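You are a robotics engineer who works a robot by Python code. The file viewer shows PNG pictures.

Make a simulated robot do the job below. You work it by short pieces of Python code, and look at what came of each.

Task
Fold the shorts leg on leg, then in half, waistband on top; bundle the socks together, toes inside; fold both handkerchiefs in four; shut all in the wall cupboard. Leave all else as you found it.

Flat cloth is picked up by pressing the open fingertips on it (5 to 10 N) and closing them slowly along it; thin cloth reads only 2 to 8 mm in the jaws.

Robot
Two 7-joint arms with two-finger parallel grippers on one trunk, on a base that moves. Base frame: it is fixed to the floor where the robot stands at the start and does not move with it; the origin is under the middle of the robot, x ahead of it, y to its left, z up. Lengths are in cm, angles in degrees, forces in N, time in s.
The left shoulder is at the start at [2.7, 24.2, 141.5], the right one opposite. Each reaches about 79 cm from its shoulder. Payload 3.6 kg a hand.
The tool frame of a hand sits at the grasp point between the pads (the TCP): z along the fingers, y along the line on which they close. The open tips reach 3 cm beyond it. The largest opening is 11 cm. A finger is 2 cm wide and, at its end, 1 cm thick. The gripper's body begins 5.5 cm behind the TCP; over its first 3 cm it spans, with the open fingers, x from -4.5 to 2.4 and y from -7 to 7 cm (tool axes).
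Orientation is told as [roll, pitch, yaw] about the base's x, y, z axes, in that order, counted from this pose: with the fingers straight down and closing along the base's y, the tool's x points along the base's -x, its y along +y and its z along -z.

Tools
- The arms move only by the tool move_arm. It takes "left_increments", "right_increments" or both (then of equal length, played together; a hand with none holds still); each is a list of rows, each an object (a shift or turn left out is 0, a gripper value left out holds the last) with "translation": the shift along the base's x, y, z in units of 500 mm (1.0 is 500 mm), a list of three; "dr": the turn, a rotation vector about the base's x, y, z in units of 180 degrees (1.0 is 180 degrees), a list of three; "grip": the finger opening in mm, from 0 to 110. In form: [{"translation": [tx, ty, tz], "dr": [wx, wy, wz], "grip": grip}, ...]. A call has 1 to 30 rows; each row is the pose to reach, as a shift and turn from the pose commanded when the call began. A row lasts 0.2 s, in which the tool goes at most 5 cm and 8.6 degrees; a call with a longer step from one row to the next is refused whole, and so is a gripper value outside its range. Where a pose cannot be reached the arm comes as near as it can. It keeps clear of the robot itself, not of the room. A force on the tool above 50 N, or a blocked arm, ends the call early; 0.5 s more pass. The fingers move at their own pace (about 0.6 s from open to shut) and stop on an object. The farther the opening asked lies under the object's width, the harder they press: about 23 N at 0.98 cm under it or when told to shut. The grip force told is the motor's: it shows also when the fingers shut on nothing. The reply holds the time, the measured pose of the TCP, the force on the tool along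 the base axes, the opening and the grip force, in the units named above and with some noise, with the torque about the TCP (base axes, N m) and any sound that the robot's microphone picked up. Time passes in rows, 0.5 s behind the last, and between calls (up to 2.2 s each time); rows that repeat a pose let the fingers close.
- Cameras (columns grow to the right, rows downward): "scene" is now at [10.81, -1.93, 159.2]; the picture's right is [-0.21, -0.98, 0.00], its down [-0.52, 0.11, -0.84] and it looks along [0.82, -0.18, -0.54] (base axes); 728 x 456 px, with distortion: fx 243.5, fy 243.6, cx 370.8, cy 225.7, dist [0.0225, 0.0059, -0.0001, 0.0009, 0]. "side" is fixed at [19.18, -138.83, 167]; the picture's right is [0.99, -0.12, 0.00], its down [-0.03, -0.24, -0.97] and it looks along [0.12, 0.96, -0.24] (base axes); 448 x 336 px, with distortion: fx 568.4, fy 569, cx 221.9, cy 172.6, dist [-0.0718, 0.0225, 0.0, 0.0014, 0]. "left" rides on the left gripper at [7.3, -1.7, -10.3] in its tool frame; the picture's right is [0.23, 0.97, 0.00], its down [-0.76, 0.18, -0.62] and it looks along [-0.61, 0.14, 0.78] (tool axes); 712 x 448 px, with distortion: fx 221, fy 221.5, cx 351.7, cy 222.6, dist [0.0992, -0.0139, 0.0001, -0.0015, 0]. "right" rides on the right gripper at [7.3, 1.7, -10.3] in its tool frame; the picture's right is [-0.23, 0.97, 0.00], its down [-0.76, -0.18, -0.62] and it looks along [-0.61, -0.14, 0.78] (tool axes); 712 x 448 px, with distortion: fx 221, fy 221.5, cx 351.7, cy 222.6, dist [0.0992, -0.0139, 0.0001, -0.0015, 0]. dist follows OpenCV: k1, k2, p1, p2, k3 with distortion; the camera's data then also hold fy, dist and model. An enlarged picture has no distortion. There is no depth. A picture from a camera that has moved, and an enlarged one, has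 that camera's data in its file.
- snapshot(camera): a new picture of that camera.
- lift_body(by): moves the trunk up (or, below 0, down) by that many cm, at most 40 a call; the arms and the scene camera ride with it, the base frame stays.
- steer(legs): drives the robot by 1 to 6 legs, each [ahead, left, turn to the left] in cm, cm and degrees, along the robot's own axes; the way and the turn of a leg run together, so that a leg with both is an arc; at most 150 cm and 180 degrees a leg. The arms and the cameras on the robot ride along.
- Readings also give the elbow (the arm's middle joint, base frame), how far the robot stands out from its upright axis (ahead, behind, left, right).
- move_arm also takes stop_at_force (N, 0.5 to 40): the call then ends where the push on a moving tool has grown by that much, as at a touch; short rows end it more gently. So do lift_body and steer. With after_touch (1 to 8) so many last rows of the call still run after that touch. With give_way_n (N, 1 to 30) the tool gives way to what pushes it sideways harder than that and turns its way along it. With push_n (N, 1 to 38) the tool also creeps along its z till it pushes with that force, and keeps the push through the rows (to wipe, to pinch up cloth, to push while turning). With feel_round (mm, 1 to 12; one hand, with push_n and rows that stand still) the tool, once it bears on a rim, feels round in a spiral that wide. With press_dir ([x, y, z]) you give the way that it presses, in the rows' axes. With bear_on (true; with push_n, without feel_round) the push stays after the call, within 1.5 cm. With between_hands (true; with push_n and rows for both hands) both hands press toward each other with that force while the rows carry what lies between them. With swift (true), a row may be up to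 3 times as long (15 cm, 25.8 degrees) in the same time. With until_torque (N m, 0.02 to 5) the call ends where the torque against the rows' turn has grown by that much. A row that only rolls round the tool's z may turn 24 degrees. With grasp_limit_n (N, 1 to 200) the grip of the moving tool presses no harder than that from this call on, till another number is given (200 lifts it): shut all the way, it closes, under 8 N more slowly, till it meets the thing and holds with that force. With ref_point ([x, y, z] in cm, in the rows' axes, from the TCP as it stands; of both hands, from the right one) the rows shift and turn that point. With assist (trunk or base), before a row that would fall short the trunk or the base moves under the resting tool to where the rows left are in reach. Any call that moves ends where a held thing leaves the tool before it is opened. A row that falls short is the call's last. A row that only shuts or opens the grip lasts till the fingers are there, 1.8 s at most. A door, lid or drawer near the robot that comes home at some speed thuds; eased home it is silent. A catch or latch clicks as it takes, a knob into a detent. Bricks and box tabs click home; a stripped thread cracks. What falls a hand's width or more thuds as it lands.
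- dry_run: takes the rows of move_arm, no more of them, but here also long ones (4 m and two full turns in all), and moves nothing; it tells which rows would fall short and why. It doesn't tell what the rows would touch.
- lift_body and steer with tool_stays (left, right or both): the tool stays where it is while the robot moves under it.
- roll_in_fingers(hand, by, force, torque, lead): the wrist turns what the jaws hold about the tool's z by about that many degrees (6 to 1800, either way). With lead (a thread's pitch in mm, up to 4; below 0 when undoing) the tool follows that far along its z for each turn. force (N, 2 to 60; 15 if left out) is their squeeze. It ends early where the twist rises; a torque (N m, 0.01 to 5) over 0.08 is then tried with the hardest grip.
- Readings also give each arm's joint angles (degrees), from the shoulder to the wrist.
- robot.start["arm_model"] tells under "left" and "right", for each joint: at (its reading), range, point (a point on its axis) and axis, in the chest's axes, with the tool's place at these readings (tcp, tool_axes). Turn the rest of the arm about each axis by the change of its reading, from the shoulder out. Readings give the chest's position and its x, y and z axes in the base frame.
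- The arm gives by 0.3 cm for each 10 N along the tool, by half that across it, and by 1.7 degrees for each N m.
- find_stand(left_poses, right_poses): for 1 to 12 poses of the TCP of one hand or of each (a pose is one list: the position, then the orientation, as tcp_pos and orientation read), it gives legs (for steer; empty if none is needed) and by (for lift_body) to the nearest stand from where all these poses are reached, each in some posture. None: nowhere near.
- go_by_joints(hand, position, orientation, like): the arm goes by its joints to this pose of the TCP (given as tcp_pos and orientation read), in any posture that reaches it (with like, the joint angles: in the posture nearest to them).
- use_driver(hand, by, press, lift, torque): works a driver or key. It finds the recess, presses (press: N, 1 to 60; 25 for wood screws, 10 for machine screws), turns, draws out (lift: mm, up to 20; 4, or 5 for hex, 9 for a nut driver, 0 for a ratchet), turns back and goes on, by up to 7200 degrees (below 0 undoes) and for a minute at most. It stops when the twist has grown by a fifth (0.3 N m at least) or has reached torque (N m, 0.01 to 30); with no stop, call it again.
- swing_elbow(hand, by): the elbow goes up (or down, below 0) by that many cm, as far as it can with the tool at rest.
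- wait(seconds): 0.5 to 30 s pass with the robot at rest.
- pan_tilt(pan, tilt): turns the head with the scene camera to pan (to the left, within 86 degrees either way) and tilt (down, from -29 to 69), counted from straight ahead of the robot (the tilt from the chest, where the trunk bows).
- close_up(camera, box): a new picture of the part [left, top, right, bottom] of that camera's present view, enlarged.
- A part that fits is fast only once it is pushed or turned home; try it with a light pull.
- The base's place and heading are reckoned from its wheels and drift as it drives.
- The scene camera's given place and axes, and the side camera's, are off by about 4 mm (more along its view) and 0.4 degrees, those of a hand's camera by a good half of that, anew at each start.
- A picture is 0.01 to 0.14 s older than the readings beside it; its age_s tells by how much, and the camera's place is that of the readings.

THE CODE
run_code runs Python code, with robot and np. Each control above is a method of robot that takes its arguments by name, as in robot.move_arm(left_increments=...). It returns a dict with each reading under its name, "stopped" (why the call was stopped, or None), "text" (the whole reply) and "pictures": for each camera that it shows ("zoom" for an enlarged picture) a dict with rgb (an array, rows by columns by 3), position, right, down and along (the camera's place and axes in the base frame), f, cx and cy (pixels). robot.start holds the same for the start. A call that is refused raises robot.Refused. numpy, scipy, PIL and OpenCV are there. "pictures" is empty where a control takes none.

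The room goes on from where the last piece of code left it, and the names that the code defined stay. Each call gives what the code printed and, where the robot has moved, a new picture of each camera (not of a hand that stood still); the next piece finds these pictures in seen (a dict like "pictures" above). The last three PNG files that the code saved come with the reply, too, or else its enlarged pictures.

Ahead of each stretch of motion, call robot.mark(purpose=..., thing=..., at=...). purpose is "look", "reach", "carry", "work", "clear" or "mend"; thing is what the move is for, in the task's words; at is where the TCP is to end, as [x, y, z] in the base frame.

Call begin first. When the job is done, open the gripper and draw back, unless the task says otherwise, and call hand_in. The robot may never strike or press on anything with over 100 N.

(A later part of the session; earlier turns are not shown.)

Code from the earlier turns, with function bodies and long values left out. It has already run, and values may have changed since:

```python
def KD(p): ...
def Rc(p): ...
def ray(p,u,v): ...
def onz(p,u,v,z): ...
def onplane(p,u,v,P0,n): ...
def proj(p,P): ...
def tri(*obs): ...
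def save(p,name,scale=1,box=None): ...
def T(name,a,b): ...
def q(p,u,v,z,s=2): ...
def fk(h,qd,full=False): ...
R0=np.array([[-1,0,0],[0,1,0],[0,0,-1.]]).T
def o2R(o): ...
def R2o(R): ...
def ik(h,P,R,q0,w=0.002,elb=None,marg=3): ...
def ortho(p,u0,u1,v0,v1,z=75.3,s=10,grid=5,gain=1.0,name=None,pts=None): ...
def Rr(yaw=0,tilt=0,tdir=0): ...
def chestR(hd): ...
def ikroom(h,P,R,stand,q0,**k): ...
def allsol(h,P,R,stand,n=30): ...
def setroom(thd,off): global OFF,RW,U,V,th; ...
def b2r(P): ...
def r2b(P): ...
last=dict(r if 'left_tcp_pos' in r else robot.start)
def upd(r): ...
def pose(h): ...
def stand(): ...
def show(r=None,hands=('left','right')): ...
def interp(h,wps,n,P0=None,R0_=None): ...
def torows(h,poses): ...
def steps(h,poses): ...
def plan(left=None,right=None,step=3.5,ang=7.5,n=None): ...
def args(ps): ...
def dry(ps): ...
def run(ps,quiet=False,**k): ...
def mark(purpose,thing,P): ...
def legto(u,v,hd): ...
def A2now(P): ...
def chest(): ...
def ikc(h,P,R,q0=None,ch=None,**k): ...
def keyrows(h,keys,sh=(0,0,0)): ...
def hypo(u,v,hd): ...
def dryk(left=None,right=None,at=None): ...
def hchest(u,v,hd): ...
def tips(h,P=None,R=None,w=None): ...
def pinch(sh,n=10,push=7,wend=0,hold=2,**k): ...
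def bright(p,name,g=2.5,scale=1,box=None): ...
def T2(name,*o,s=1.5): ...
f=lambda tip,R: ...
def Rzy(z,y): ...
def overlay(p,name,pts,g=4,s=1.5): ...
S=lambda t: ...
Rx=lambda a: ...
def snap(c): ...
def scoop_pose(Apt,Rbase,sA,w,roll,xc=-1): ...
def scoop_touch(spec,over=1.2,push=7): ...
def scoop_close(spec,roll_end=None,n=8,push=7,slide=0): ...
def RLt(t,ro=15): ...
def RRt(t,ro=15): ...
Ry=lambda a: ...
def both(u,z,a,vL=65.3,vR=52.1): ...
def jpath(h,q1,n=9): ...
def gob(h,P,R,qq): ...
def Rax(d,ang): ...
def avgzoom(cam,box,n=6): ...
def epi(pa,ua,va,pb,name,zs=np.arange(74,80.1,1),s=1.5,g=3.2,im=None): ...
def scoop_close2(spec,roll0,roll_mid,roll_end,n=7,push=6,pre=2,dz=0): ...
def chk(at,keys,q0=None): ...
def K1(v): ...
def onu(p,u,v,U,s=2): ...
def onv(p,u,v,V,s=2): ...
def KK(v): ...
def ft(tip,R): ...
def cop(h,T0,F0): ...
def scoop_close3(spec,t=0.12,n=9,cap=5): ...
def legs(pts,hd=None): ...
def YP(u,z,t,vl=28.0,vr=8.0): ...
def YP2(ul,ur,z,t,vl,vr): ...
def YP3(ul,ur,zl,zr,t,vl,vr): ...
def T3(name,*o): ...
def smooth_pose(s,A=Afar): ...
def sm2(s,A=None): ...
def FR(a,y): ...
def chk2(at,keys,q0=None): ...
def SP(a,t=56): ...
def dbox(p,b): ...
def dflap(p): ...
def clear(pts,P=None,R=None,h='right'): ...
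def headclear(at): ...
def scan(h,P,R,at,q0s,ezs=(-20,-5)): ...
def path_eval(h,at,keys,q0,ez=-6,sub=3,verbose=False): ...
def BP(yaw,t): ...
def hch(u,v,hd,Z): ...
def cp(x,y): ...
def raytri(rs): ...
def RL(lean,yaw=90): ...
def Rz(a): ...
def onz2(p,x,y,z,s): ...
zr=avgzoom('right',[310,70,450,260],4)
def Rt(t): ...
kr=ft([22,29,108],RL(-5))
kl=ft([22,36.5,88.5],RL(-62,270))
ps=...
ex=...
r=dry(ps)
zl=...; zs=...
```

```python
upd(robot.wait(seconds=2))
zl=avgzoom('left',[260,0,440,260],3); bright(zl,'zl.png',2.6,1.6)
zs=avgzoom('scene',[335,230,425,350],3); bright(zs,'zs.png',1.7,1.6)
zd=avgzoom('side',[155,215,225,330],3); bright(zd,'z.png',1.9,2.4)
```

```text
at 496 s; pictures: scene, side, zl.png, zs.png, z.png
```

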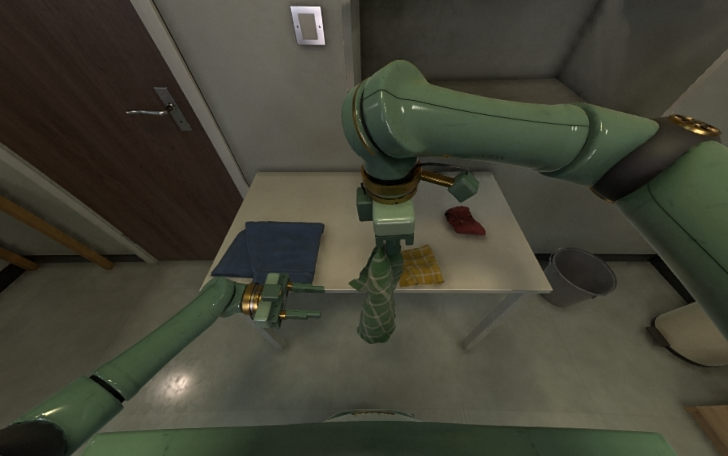

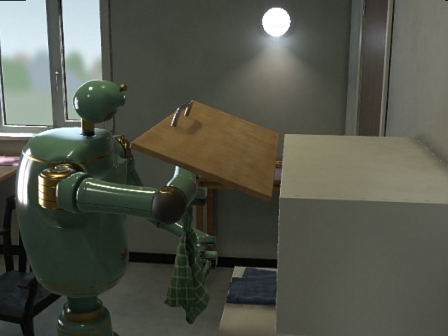

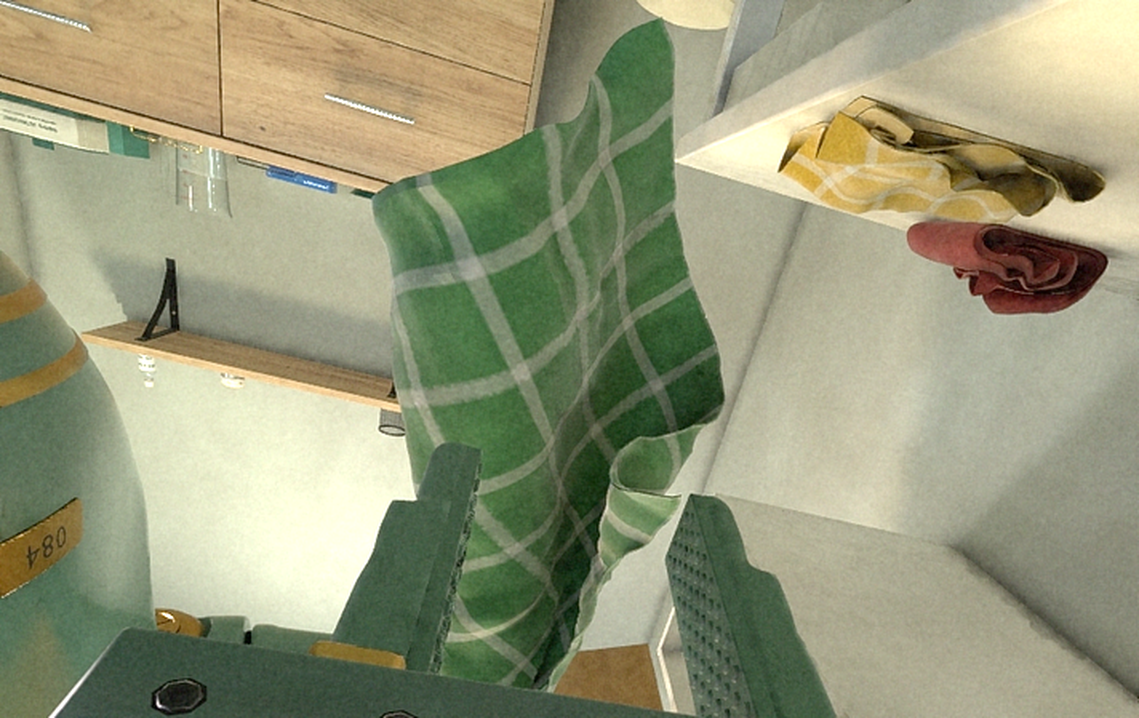

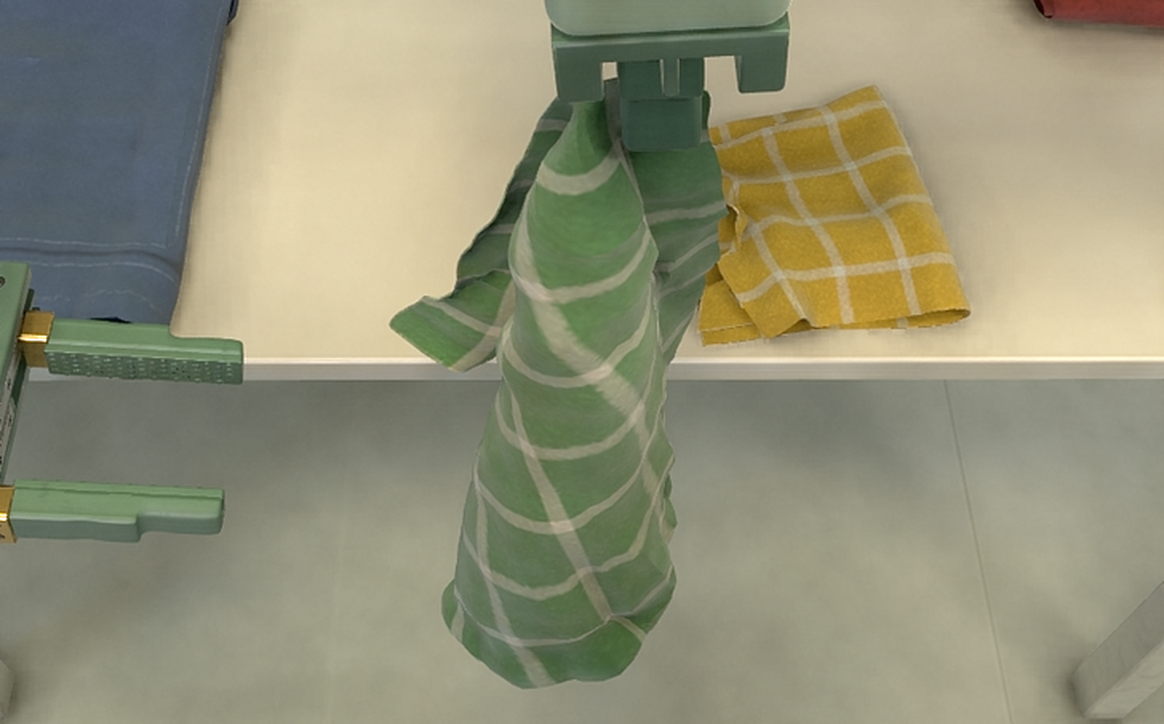

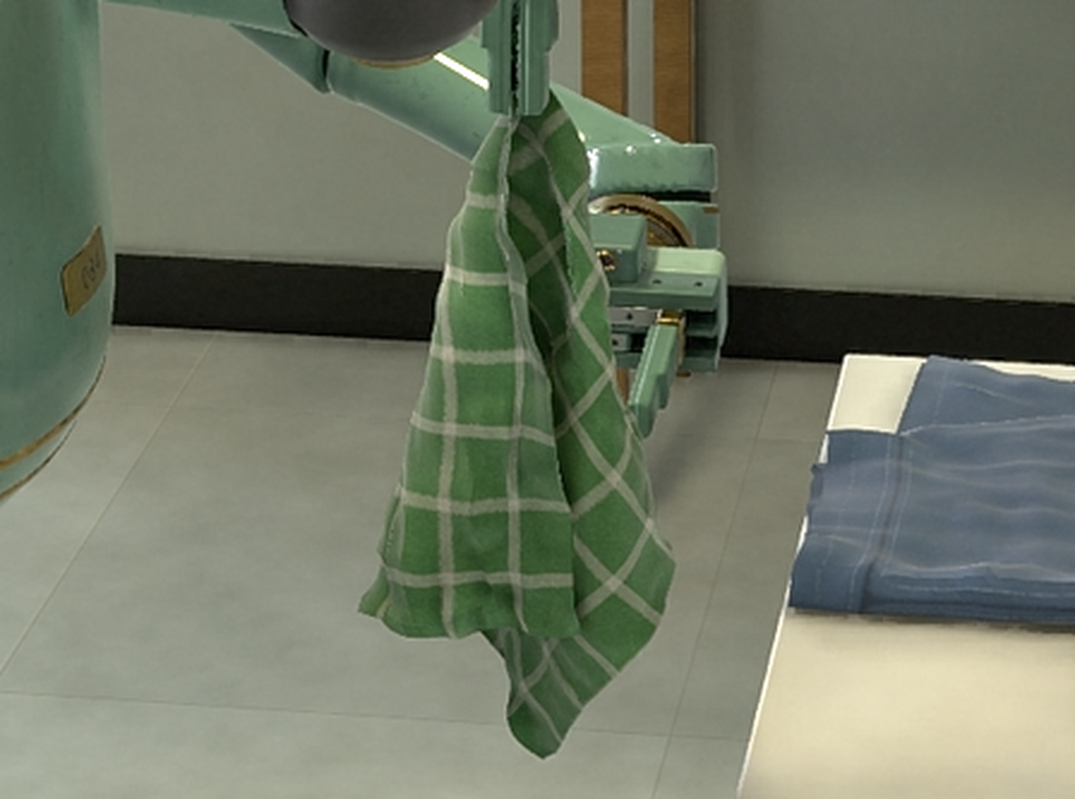

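```python
cA=T3('corner',(zl,682,497,1.6),(zs,390,322,1.6))
h1=T3('hem s1',(zl,648,538,1.6),(zs,424,298,1.6))
h2=T3('hem s2',(zl,608,572,1.6),(zs,470,275,1.6))
s1=T3('side col1',(zl,612,487,1.6),(zs,458,371,1.6))
x1=T3('col1 s1',(zl,606,515,1.6),(zs,490,333,1.6))
```

```text
corner [25.93 37.8  88.39] [0.27, 0.27]
hem s1 [25.67 36.32 90.72] [0.21, 0.21]
hem s2 [25.07 34.45 93.4 ] [0.1, 0.1]
side col1 [23.75 35.11 89.36] [0.55, 0.55]
col1 s1 [24.22 33.84 91.08] [0.35, 0.35]
at 496 s; pictures: none, as the robot has not moved
```

```python
Rl=Rz(-28)@RL(-80,270); dd=Rl[:,2]; print(dd)
H=np.array([25.65,36.8,90.2])
kl=ft(H+dd*2.8,Rl)
ps=plan(left=[(.6,)+ft(H-dd*2.5,Rl)+(42,),(1,)+kl+(42,)],step=1.6,ang=4.5)
r=dry(ps)
if 'every row' in r['text']:
    mark('mend','green handkerchief',kl[0])
    n_=len(ps['left']); k_=next(i for i,x in enumerate(ps['left']) if (x[0]+3*x[1][:,2]-H)@dd>-1.6)
    print(n_,k_)
    run({'left':ps['left'][:k_]})
    zl=avgzoom('left',[230,30,480,250],2); bright(zl,'zl.png',2.6,1.4)
    zs=avgzoom('scene',[315,245,405,320],2); bright(zs,'zs.png',1.7,1.4)
```

```text
[-0.46 -0.87 -0.17]
DRY 13 every row is in reach
13 8
  > left joints allow a turn about the tool's z of: [140.0, -240.0]
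left P [28.26 41.14 91.11] z [-0.47 -0.87 -0.18] y [ 0.88 -0.47  0.  ] w 4.2 gf 0.1 F [0.18 0.14 0.2 ] 
   q [41.2, 20.6, -43.5, 56.7, 156.4, -116.8, -65.0] elb [ 10.6   65.71 103.11]
stand [-13.42  32.31   0.05 126.14] t 497.7
at 498 s; pictures: scene, left, side, zl.png, zs.png
```

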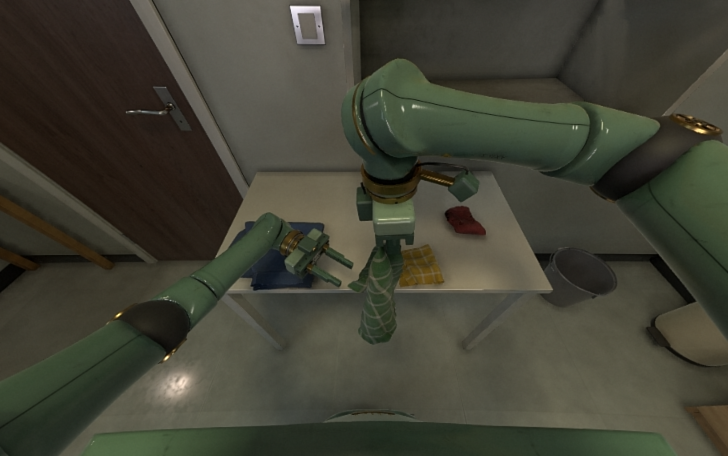

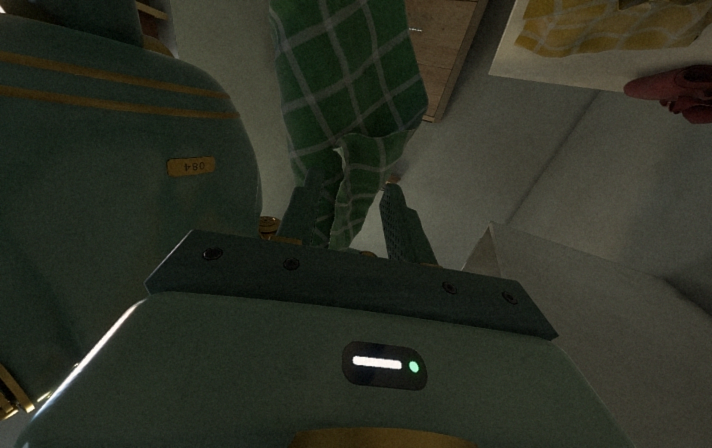

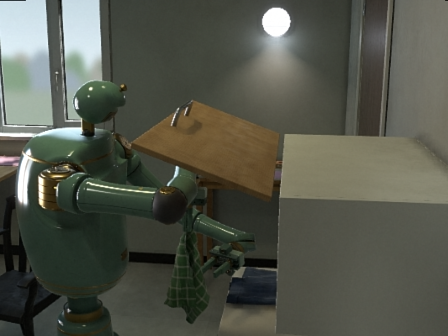

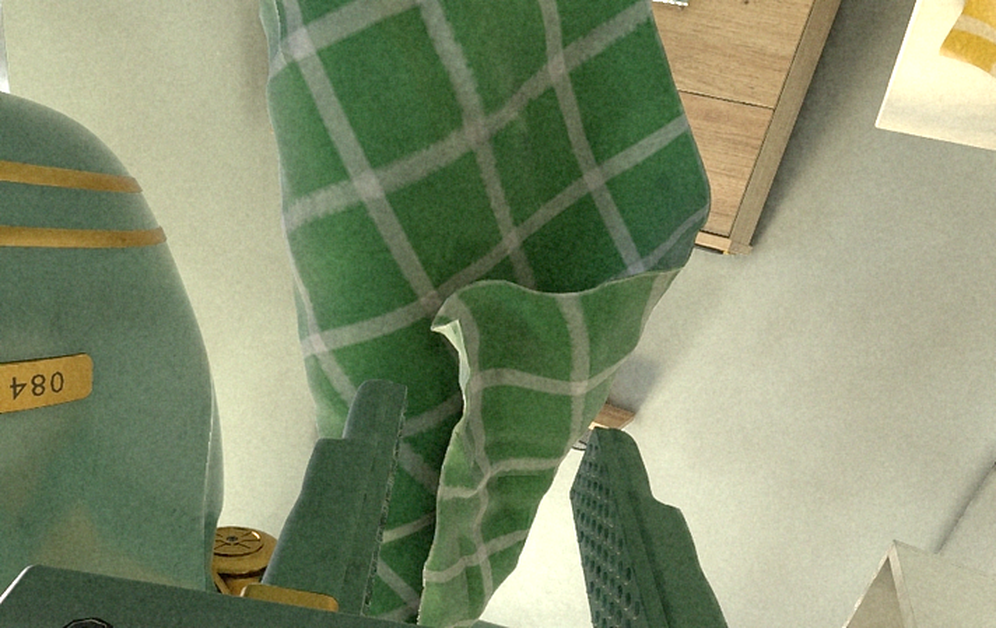

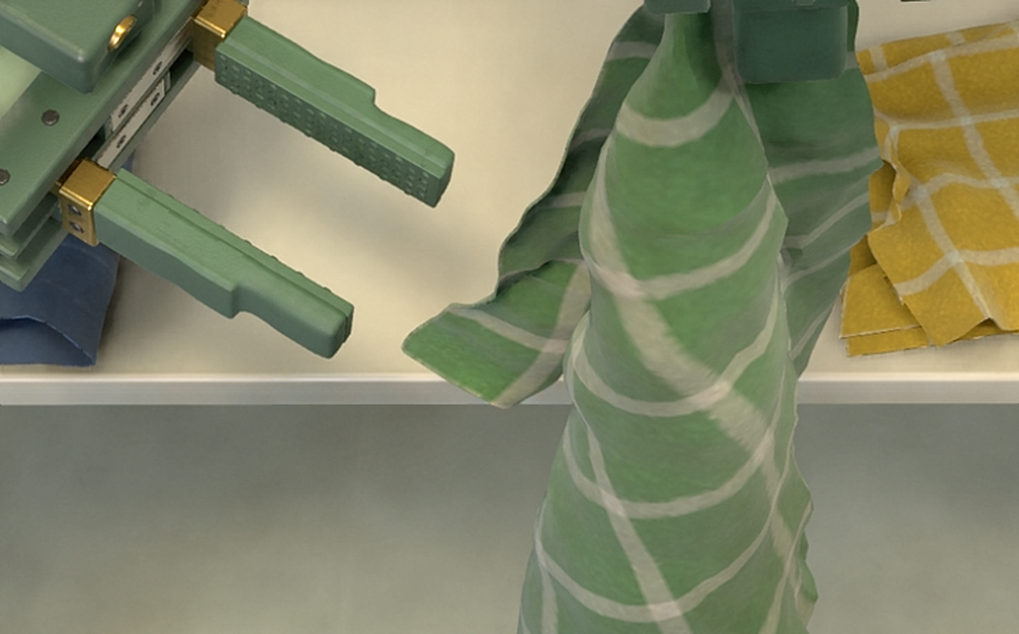

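```python
h1=T3('hem s1',(zl,462,385,1.4),(zs,448,307,1.4)); cA=T3('corner',(zl,456,322,1.4),(zs,403,348,1.4))
Pl,Rl_=pose('left'); print([np.round(Rl_.T@(x-Pl),1) for x in (h1,cA)])
kl=ft(H+dd*2.7-Rl[:,1]*.3,Rl)
ps=plan(left=[(1,)+kl+(42,)],step=1.3)
ps['left']+=[kl+(28,),kl+(14,),kl+(0,),kl+(0,),kl+(0,)]
run(ps)
zl=avgzoom('left',[230,30,480,250],2); bright(zl,'zl.png',2.6,1.4)
zs=avgzoom('scene',[315,245,405,320],2); bright(zs,'zs.png',1.7,1.4)
```

```text
hem s1 [25.05 36.5  90.34] [0.08, 0.08]
corner [24.95 37.76 88.56] [0.13, 0.13]
[array([-0.2, -0.6,  5.7]), array([ 1.7, -1.3,  4.9])]
  > left joints allow a turn about the tool's z of: [140.0, -250.0]
left P [25.49 37.23 90.26] z [-0.46 -0.87 -0.18] y [ 0.89 -0.47 -0.  ] w 0.17 gf 23.1 F [-0.18 -0.14 -0.2 ] 
   q [35.9, 19.1, -43.0, 64.9, 148.9, -108.2, -65.7] elb [  8.54  64.89 101.19]
stand [-13.42  32.31   0.05 126.15] t 500.8
at 501 s; pictures: scene, left, side, zl.png, zs.png
```

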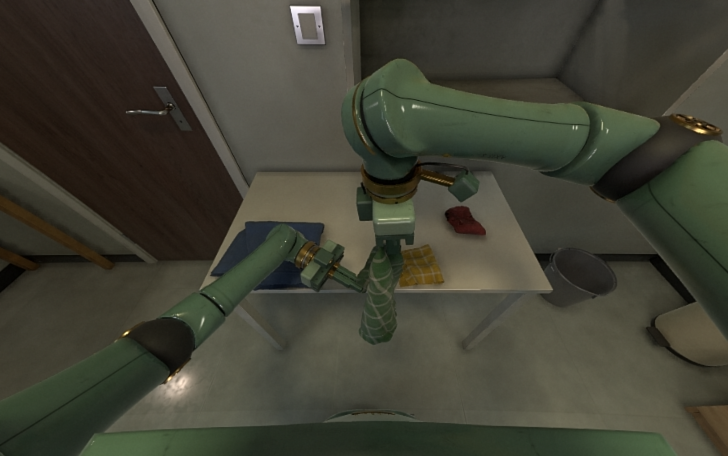

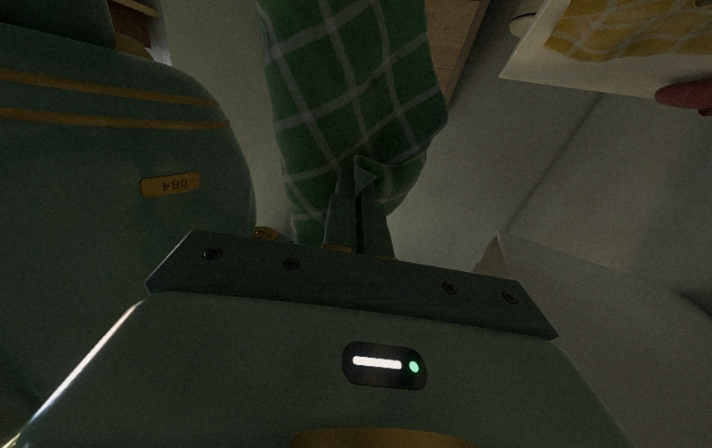

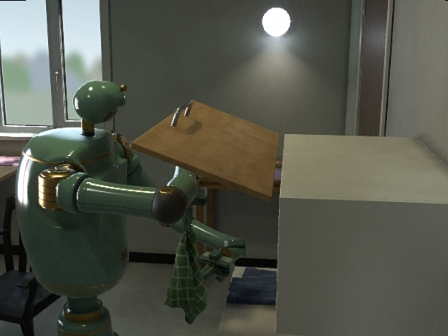

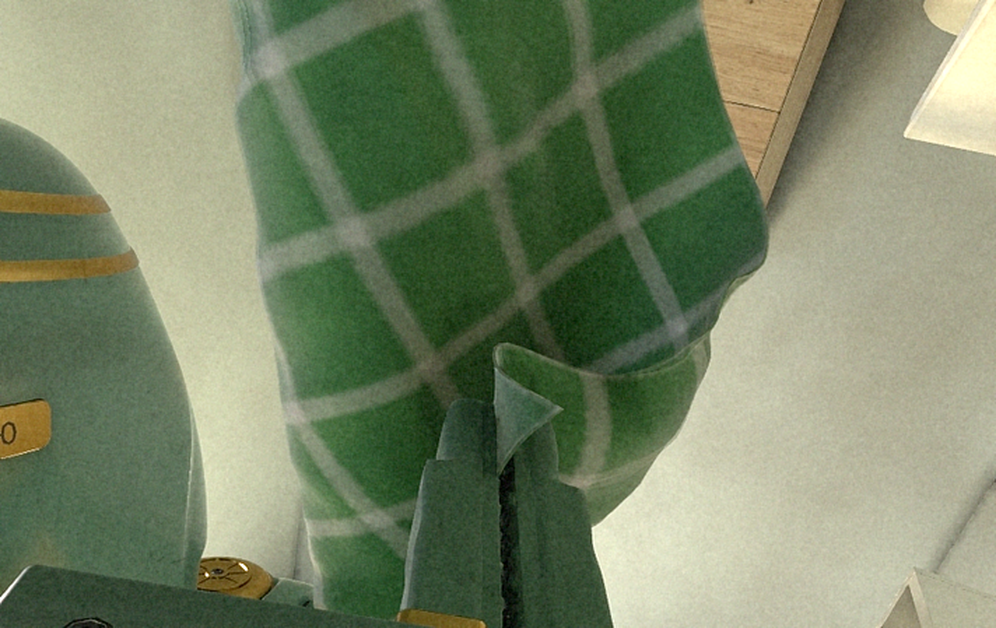

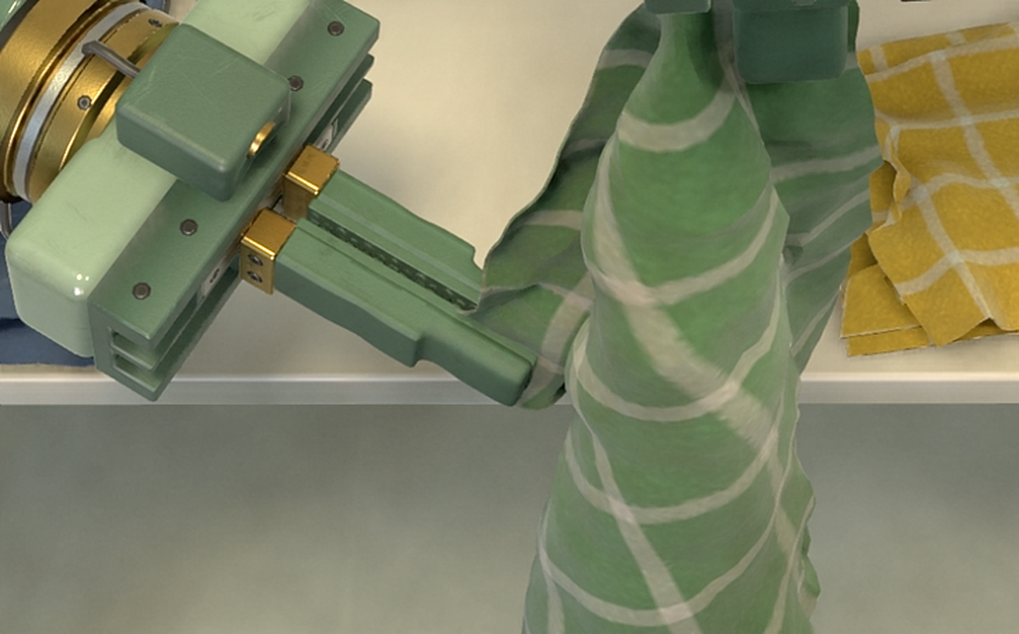

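```python
kl=ft([22,42.6,97],Rt(10)@RL(-12,270)); kr=ft([22,22.0,97],BP(90,10))
ps=plan(left=[(.5,)+ft([23.5,39.5,91.5],Rz(-12)@RL(-48,270))+(0,),(1,)+kl+(0,)],right=[(.5,)+ft([22,24.5,103.5],BP(90,5))+(0,),(1,)+kr+(0,)],step=2,ang=6)
print([round(float(np.linalg.norm((a[0]+3*a[1][:,2])-(b[0]+3*b[1][:,2]))),1) for a,b in zip(ps['left'],ps['right'])])
r=dry(ps)
if 'every row' in r['text']:
    mark('mend','green handkerchief',kl[0])
    run(ps)
    zs=avgzoom('scene',[280,230,460,345],2); bright(zs,'zs.png',1.6,1.4)
    zd=avgzoom('side',[140,210,270,336],2); bright(zd,'z.png',1.8,2.2)
```

```text
[19.2, 19.2, 19.2, 19.3, 19.3, 19.3, 19.3, 19.3, 19.3, 19.3, 19.4, 19.6, 19.8, 20.0, 20.3, 20.6]
DRY 16 every row is in reach
  > left joints allow a turn about the tool's z of: [200.0, -140.0]
  > right joints allow a turn about the tool's z of: [130.0, -230.0]
left P [21.54 43.29 99.91] z [ 0.17 -0.21 -0.96] y [ 0.98 -0.    0.17] w 0.17 gf 22.4 F [ 0.18  0.65 -0.5 ] 
   q [56.5, 39.8, -65.4, 132.6, 96.6, -115.2, 28.3] elb [ 12.07  74.55 110.9 ]
right P [21.53 22.   99.88] z [ 0.18 -0.01 -0.98] y [-0.98  0.01 -0.18] w 0.17 gf 23.5 F [-0.22  0.06 -0.2 ] 
   q [63.2, 31.9, -72.9, 129.2, 107.4, -134.1, 47.4] elb [ 15.56  -5.96 111.89]
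stand [-13.42  32.31   0.05 126.1 ] t 504.8
at 506 s; pictures: scene, right, left, side, zs.png, z.png
```

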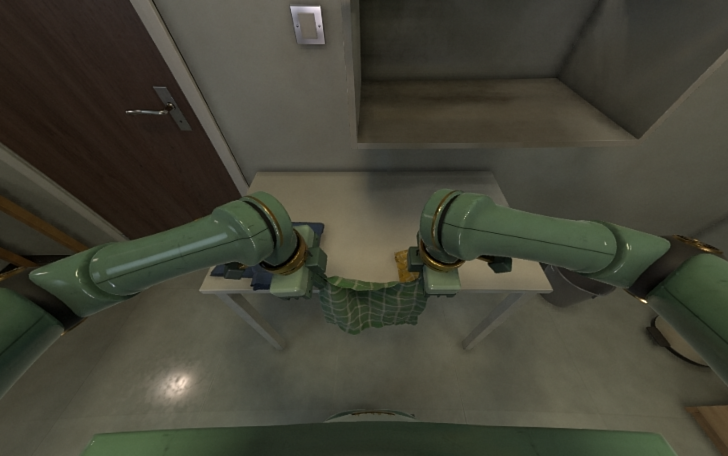

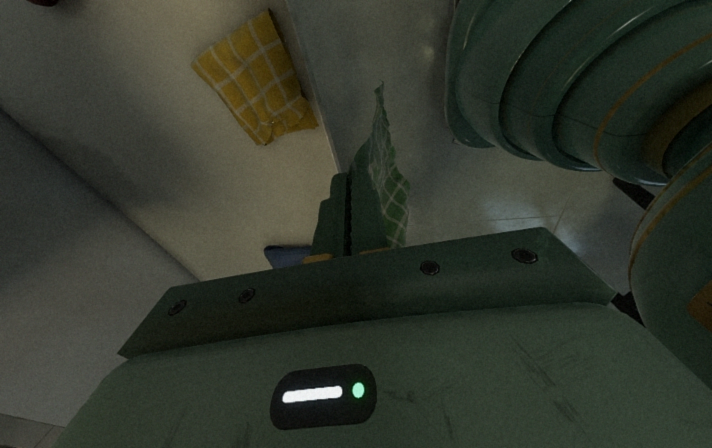

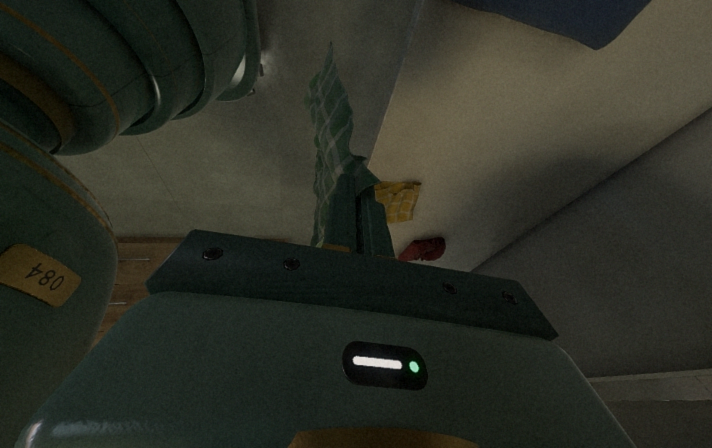

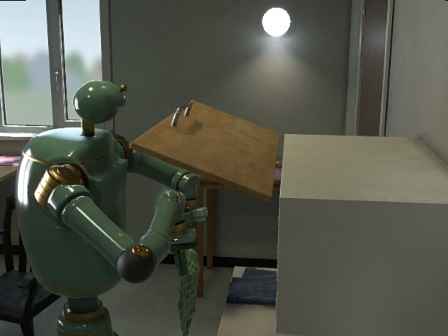

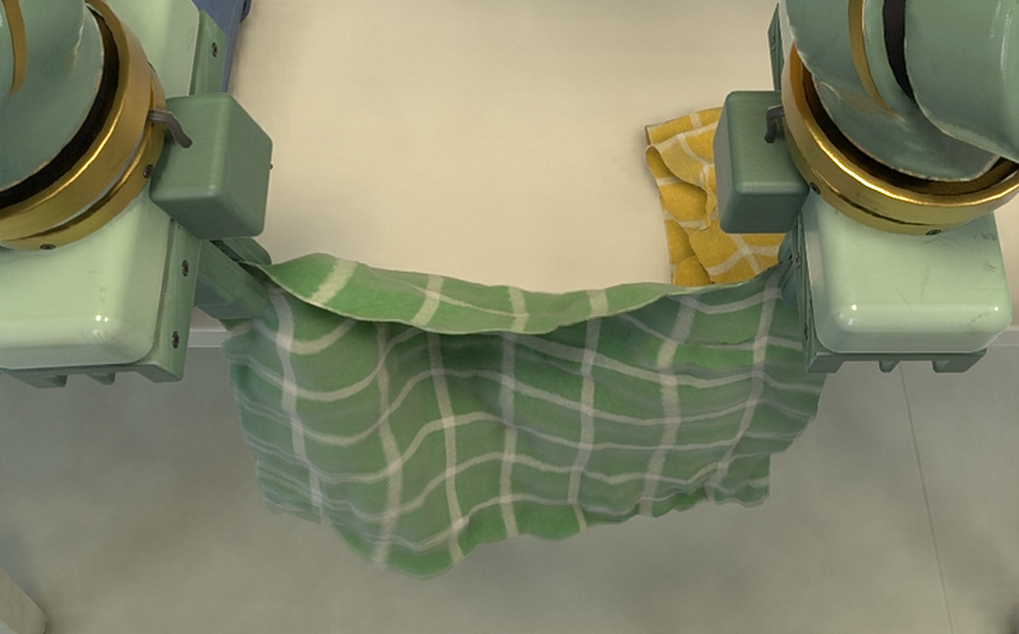

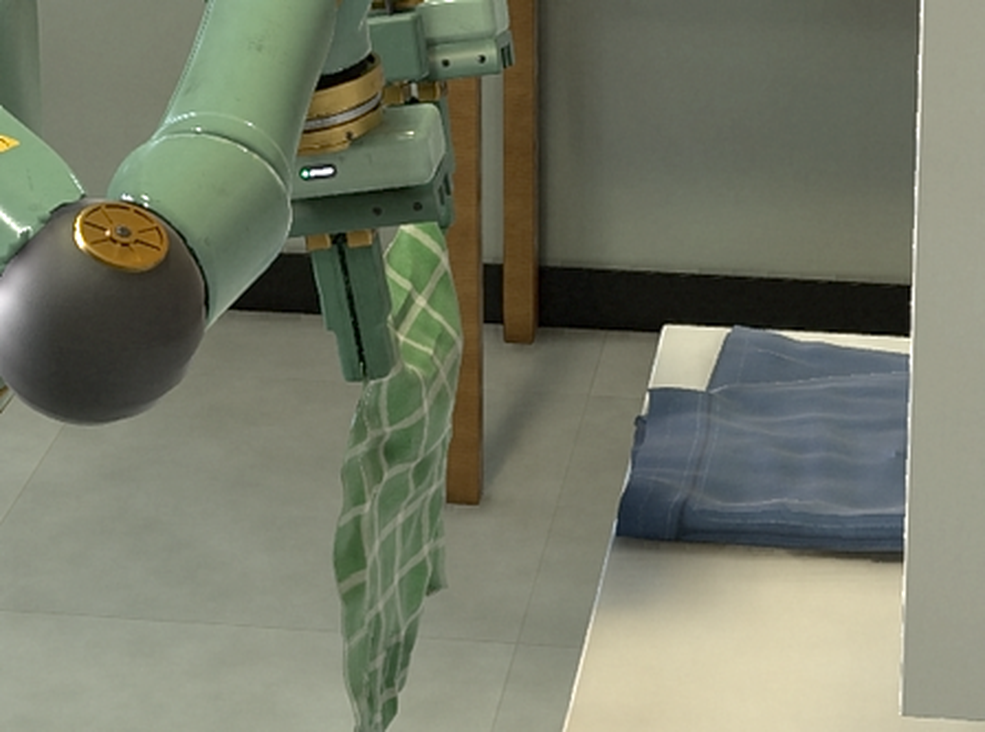

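```python
kl=ft([22,43.7,97],Rt(10)@RL(-22,270)); kr=ft([22,20.9,97],Rt(10)@RL(3,90))
ps=plan(left=[(1,)+kl+(0,)],right=[(1,)+kr+(0,)],n=8)
r=upd(robot.move_arm(**args(ps),stop_at_force=2.0)); show(r)
tl=pose('left')[0]+3*pose('left')[1][:,2]; tr=pose('right')[0]+3*pose('right')[1][:,2]; print(tl,tr,np.linalg.norm(tl-tr))
zs=avgzoom('scene',[280,230,460,345],2); bright(zs,'zs.png',1.6,1.4)
```

```text
> left joints allow a turn about the tool's z of: [180.0, -160.0]
  > right joints allow a turn about the tool's z of: [130.0, -220.0]
left P [21.48 44.73 99.69] z [ 0.16 -0.38 -0.91] y [0.99 0.   0.17] w 0.17 gf 22.6 F [ 0.13 -1.2  -0.2 ] 
   q [44.9, 46.6, -54.1, 133.9, 92.0, -101.0, 11.3] elb [  7.39  77.6  109.39]
right P [21.47 20.79 99.99] z [ 0.17  0.05 -0.98] y [-0.99 -0.   -0.17] w 0.17 gf 23.0 F [0.09 1.65 0.  ] 
   q [58.0, 35.2, -67.0, 131.1, 105.2, -132.0, 41.1] elb [ 13.53  -7.59 110.7 ]
stand [-13.42  32.31   0.05 126.21] t 508.9
[21.96 43.6  96.95] [21.98 20.95 97.04] 22.65378258189794
at 509 s; pictures: scene, right, left, side, zs.png
```

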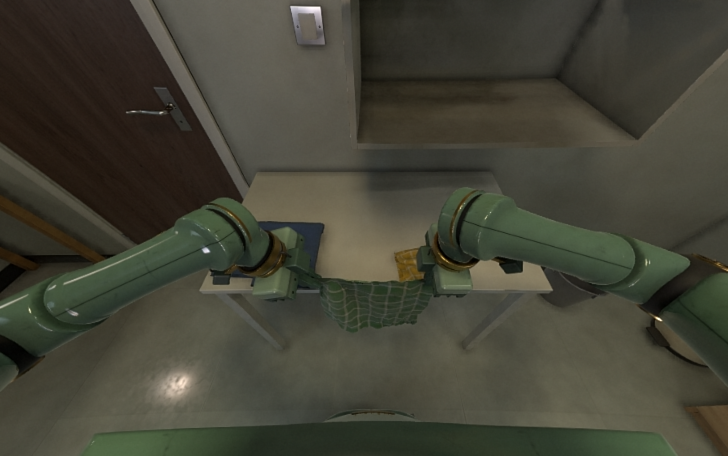

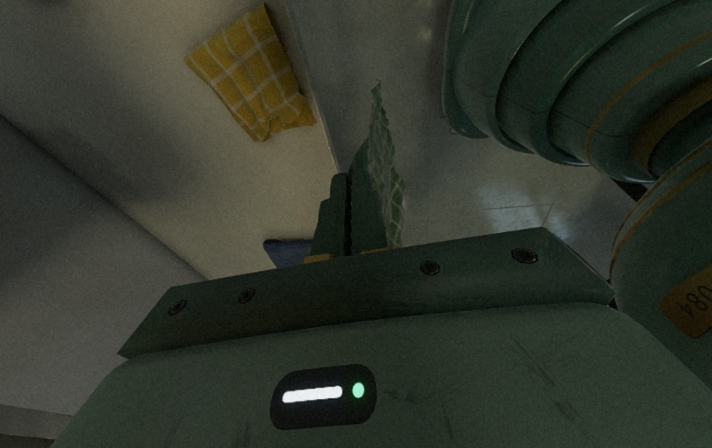

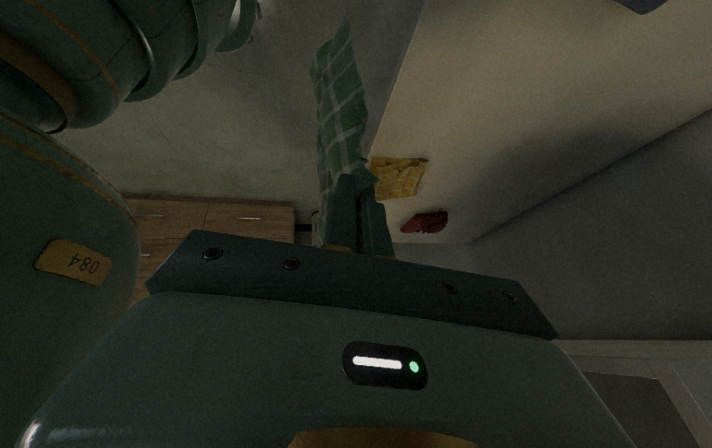

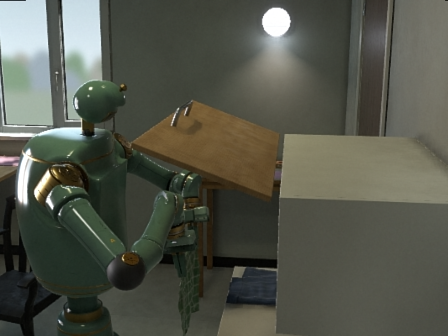

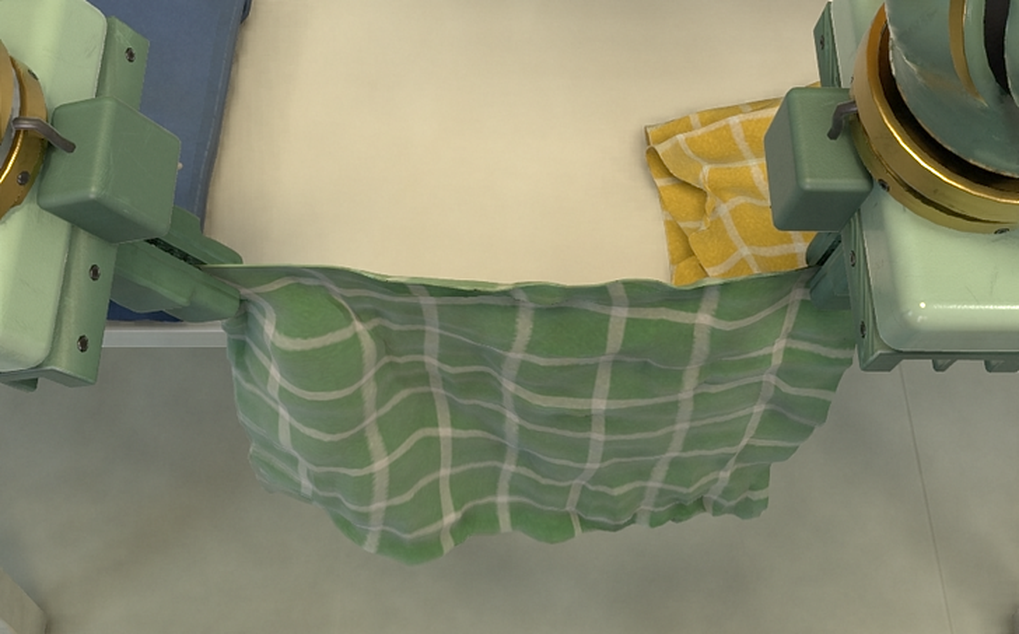

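```python
mark('mend','green handkerchief',[22,5.6,100])
r=upd(robot.steer(legs=[legto(-13.5,-5.8,0)])); show(r)
pm=dict(snap('scene')); ortho(pm,20,70,-30,35,z=74.0,s=14,gain=1.3,name='o.png')
```

```text
left P [21.39  6.9  99.69] z [ 0.16 -0.38 -0.91] y [0.99 0.01 0.17] w 0.17 gf 22.8 F [ 0.6  -1.01 -0.4 ] 
   q [44.9, 46.6, -54.1, 133.9, 92.0, -101.0, 11.3] elb [  7.05  39.56 109.4 ]
right P [ 21.51 -17.03 100.  ] z [ 0.17  0.05 -0.98] y [-0.99 -0.01 -0.17] w 0.17 gf 22.9 F [ 0.15  1.35 -0.2 ] 
   q [58.0, 35.2, -67.0, 131.1, 105.2, -132.0, 41.2] elb [ 13.8 -45.6 110.7]
stand [-14.09  -5.7    0.55 126.22] t 512.2
at 512 s; pictures: scene, right, left, side, o.png
```

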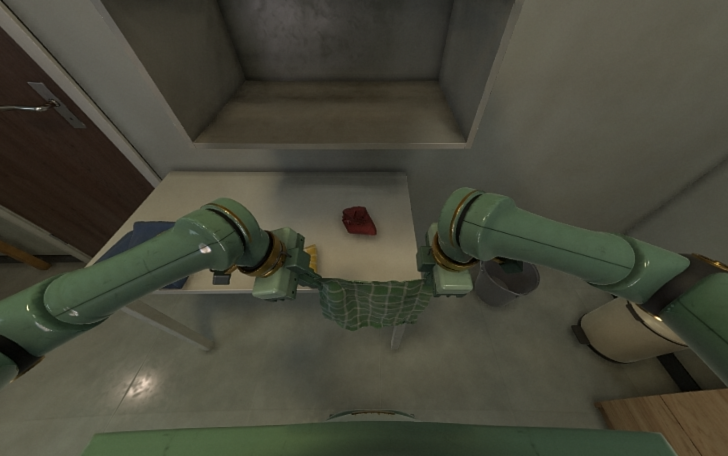

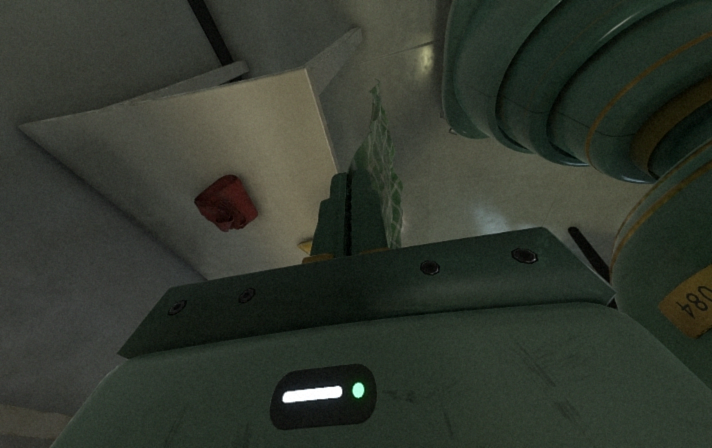

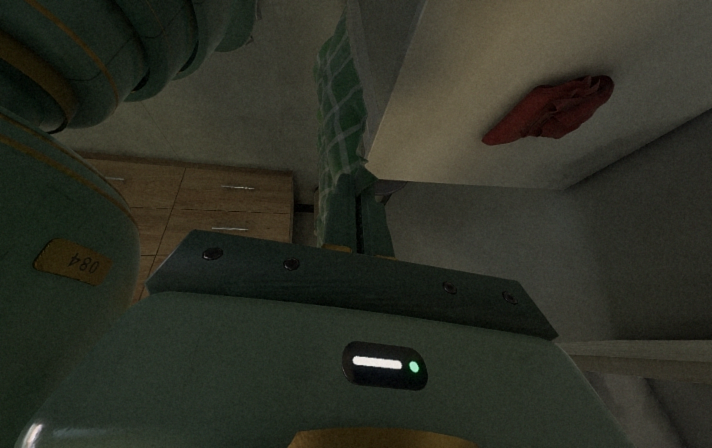

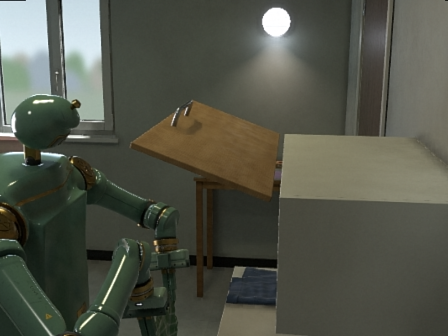

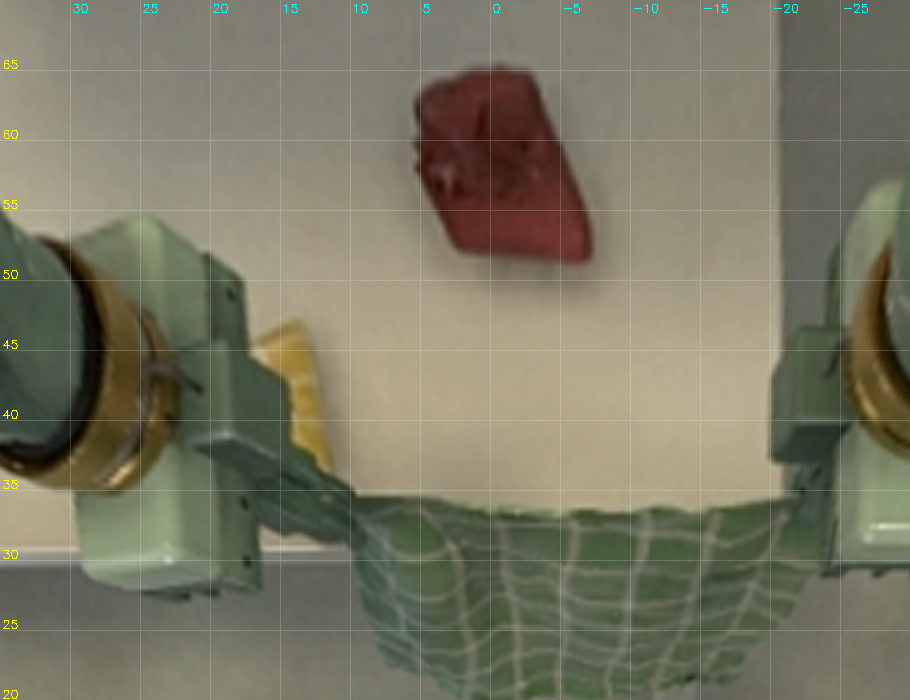

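```python
def GP(u,z,t,vl=5.7,vr=-16.7,ur=None,zr=None,ll=-10):
    return ft([u,vl,z],Rt(t)@RL(ll,270)), ft([u if ur is None else ur,vr,z if zr is None else zr],Rt(t)@RL(2,90))
K=[(.27,GP(25,86.5,10)),(.45,GP(30,80.3,12)),(.6,GP(36,78.8,14)),(.75,GP(42.5,78.9,18)),(.89,GP(48,80.8,26)),(1,GP(51.6,83.3,33))]
ps=plan(left=[(a,)+k[0]+(0,) for a,k in K],right=[(a,)+k[1]+(0,) for a,k in K],step=1.9,ang=4)
r=dry(ps)
if 'every row' in r['text']:
    mark('mend','green handkerchief',K[-1][1][0][0])
    run(ps)
    p=snap('scene'); ortho(p,25,60,-25,15,z=74.0,s=20,gain=1.3,name='o.png')
    bright(avgzoom('scene',[290,195,450,305],3),'z.png',1.4,1.4)
```

```text
DRY 29 every row is in reach
  > left joints allow a turn about the tool's z of: [150.0, -250.0]
  > right joints allow a turn about the tool's z of: [240.0, -170.0]
left P [49.97  6.08 85.76] z [ 0.54 -0.17 -0.83] y [ 0.84 -0.    0.55] w 0.17 gf 23.6 F [ 0.32  0.47 -0.2 ] 
   q [54.5, 14.7, -60.1, 58.5, 51.0, -58.8, -36.4] elb [ 15.42  24.05 107.11]
right P [ 49.95 -16.91  85.77] z [ 0.55  0.03 -0.84] y [-0.84  0.   -0.55] w 0.17 gf 23.0 F [-0.43  0.12 -0.1 ] 
   q [55.3, 12.1, -62.0, 58.1, 44.3, -66.7, -25.2] elb [ 16.23 -33.83 107.2 ]
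stand [-14.08  -5.71   0.55 126.17] t 520.4
at 520 s; pictures: scene, right, left, side, o.png, z.png
```

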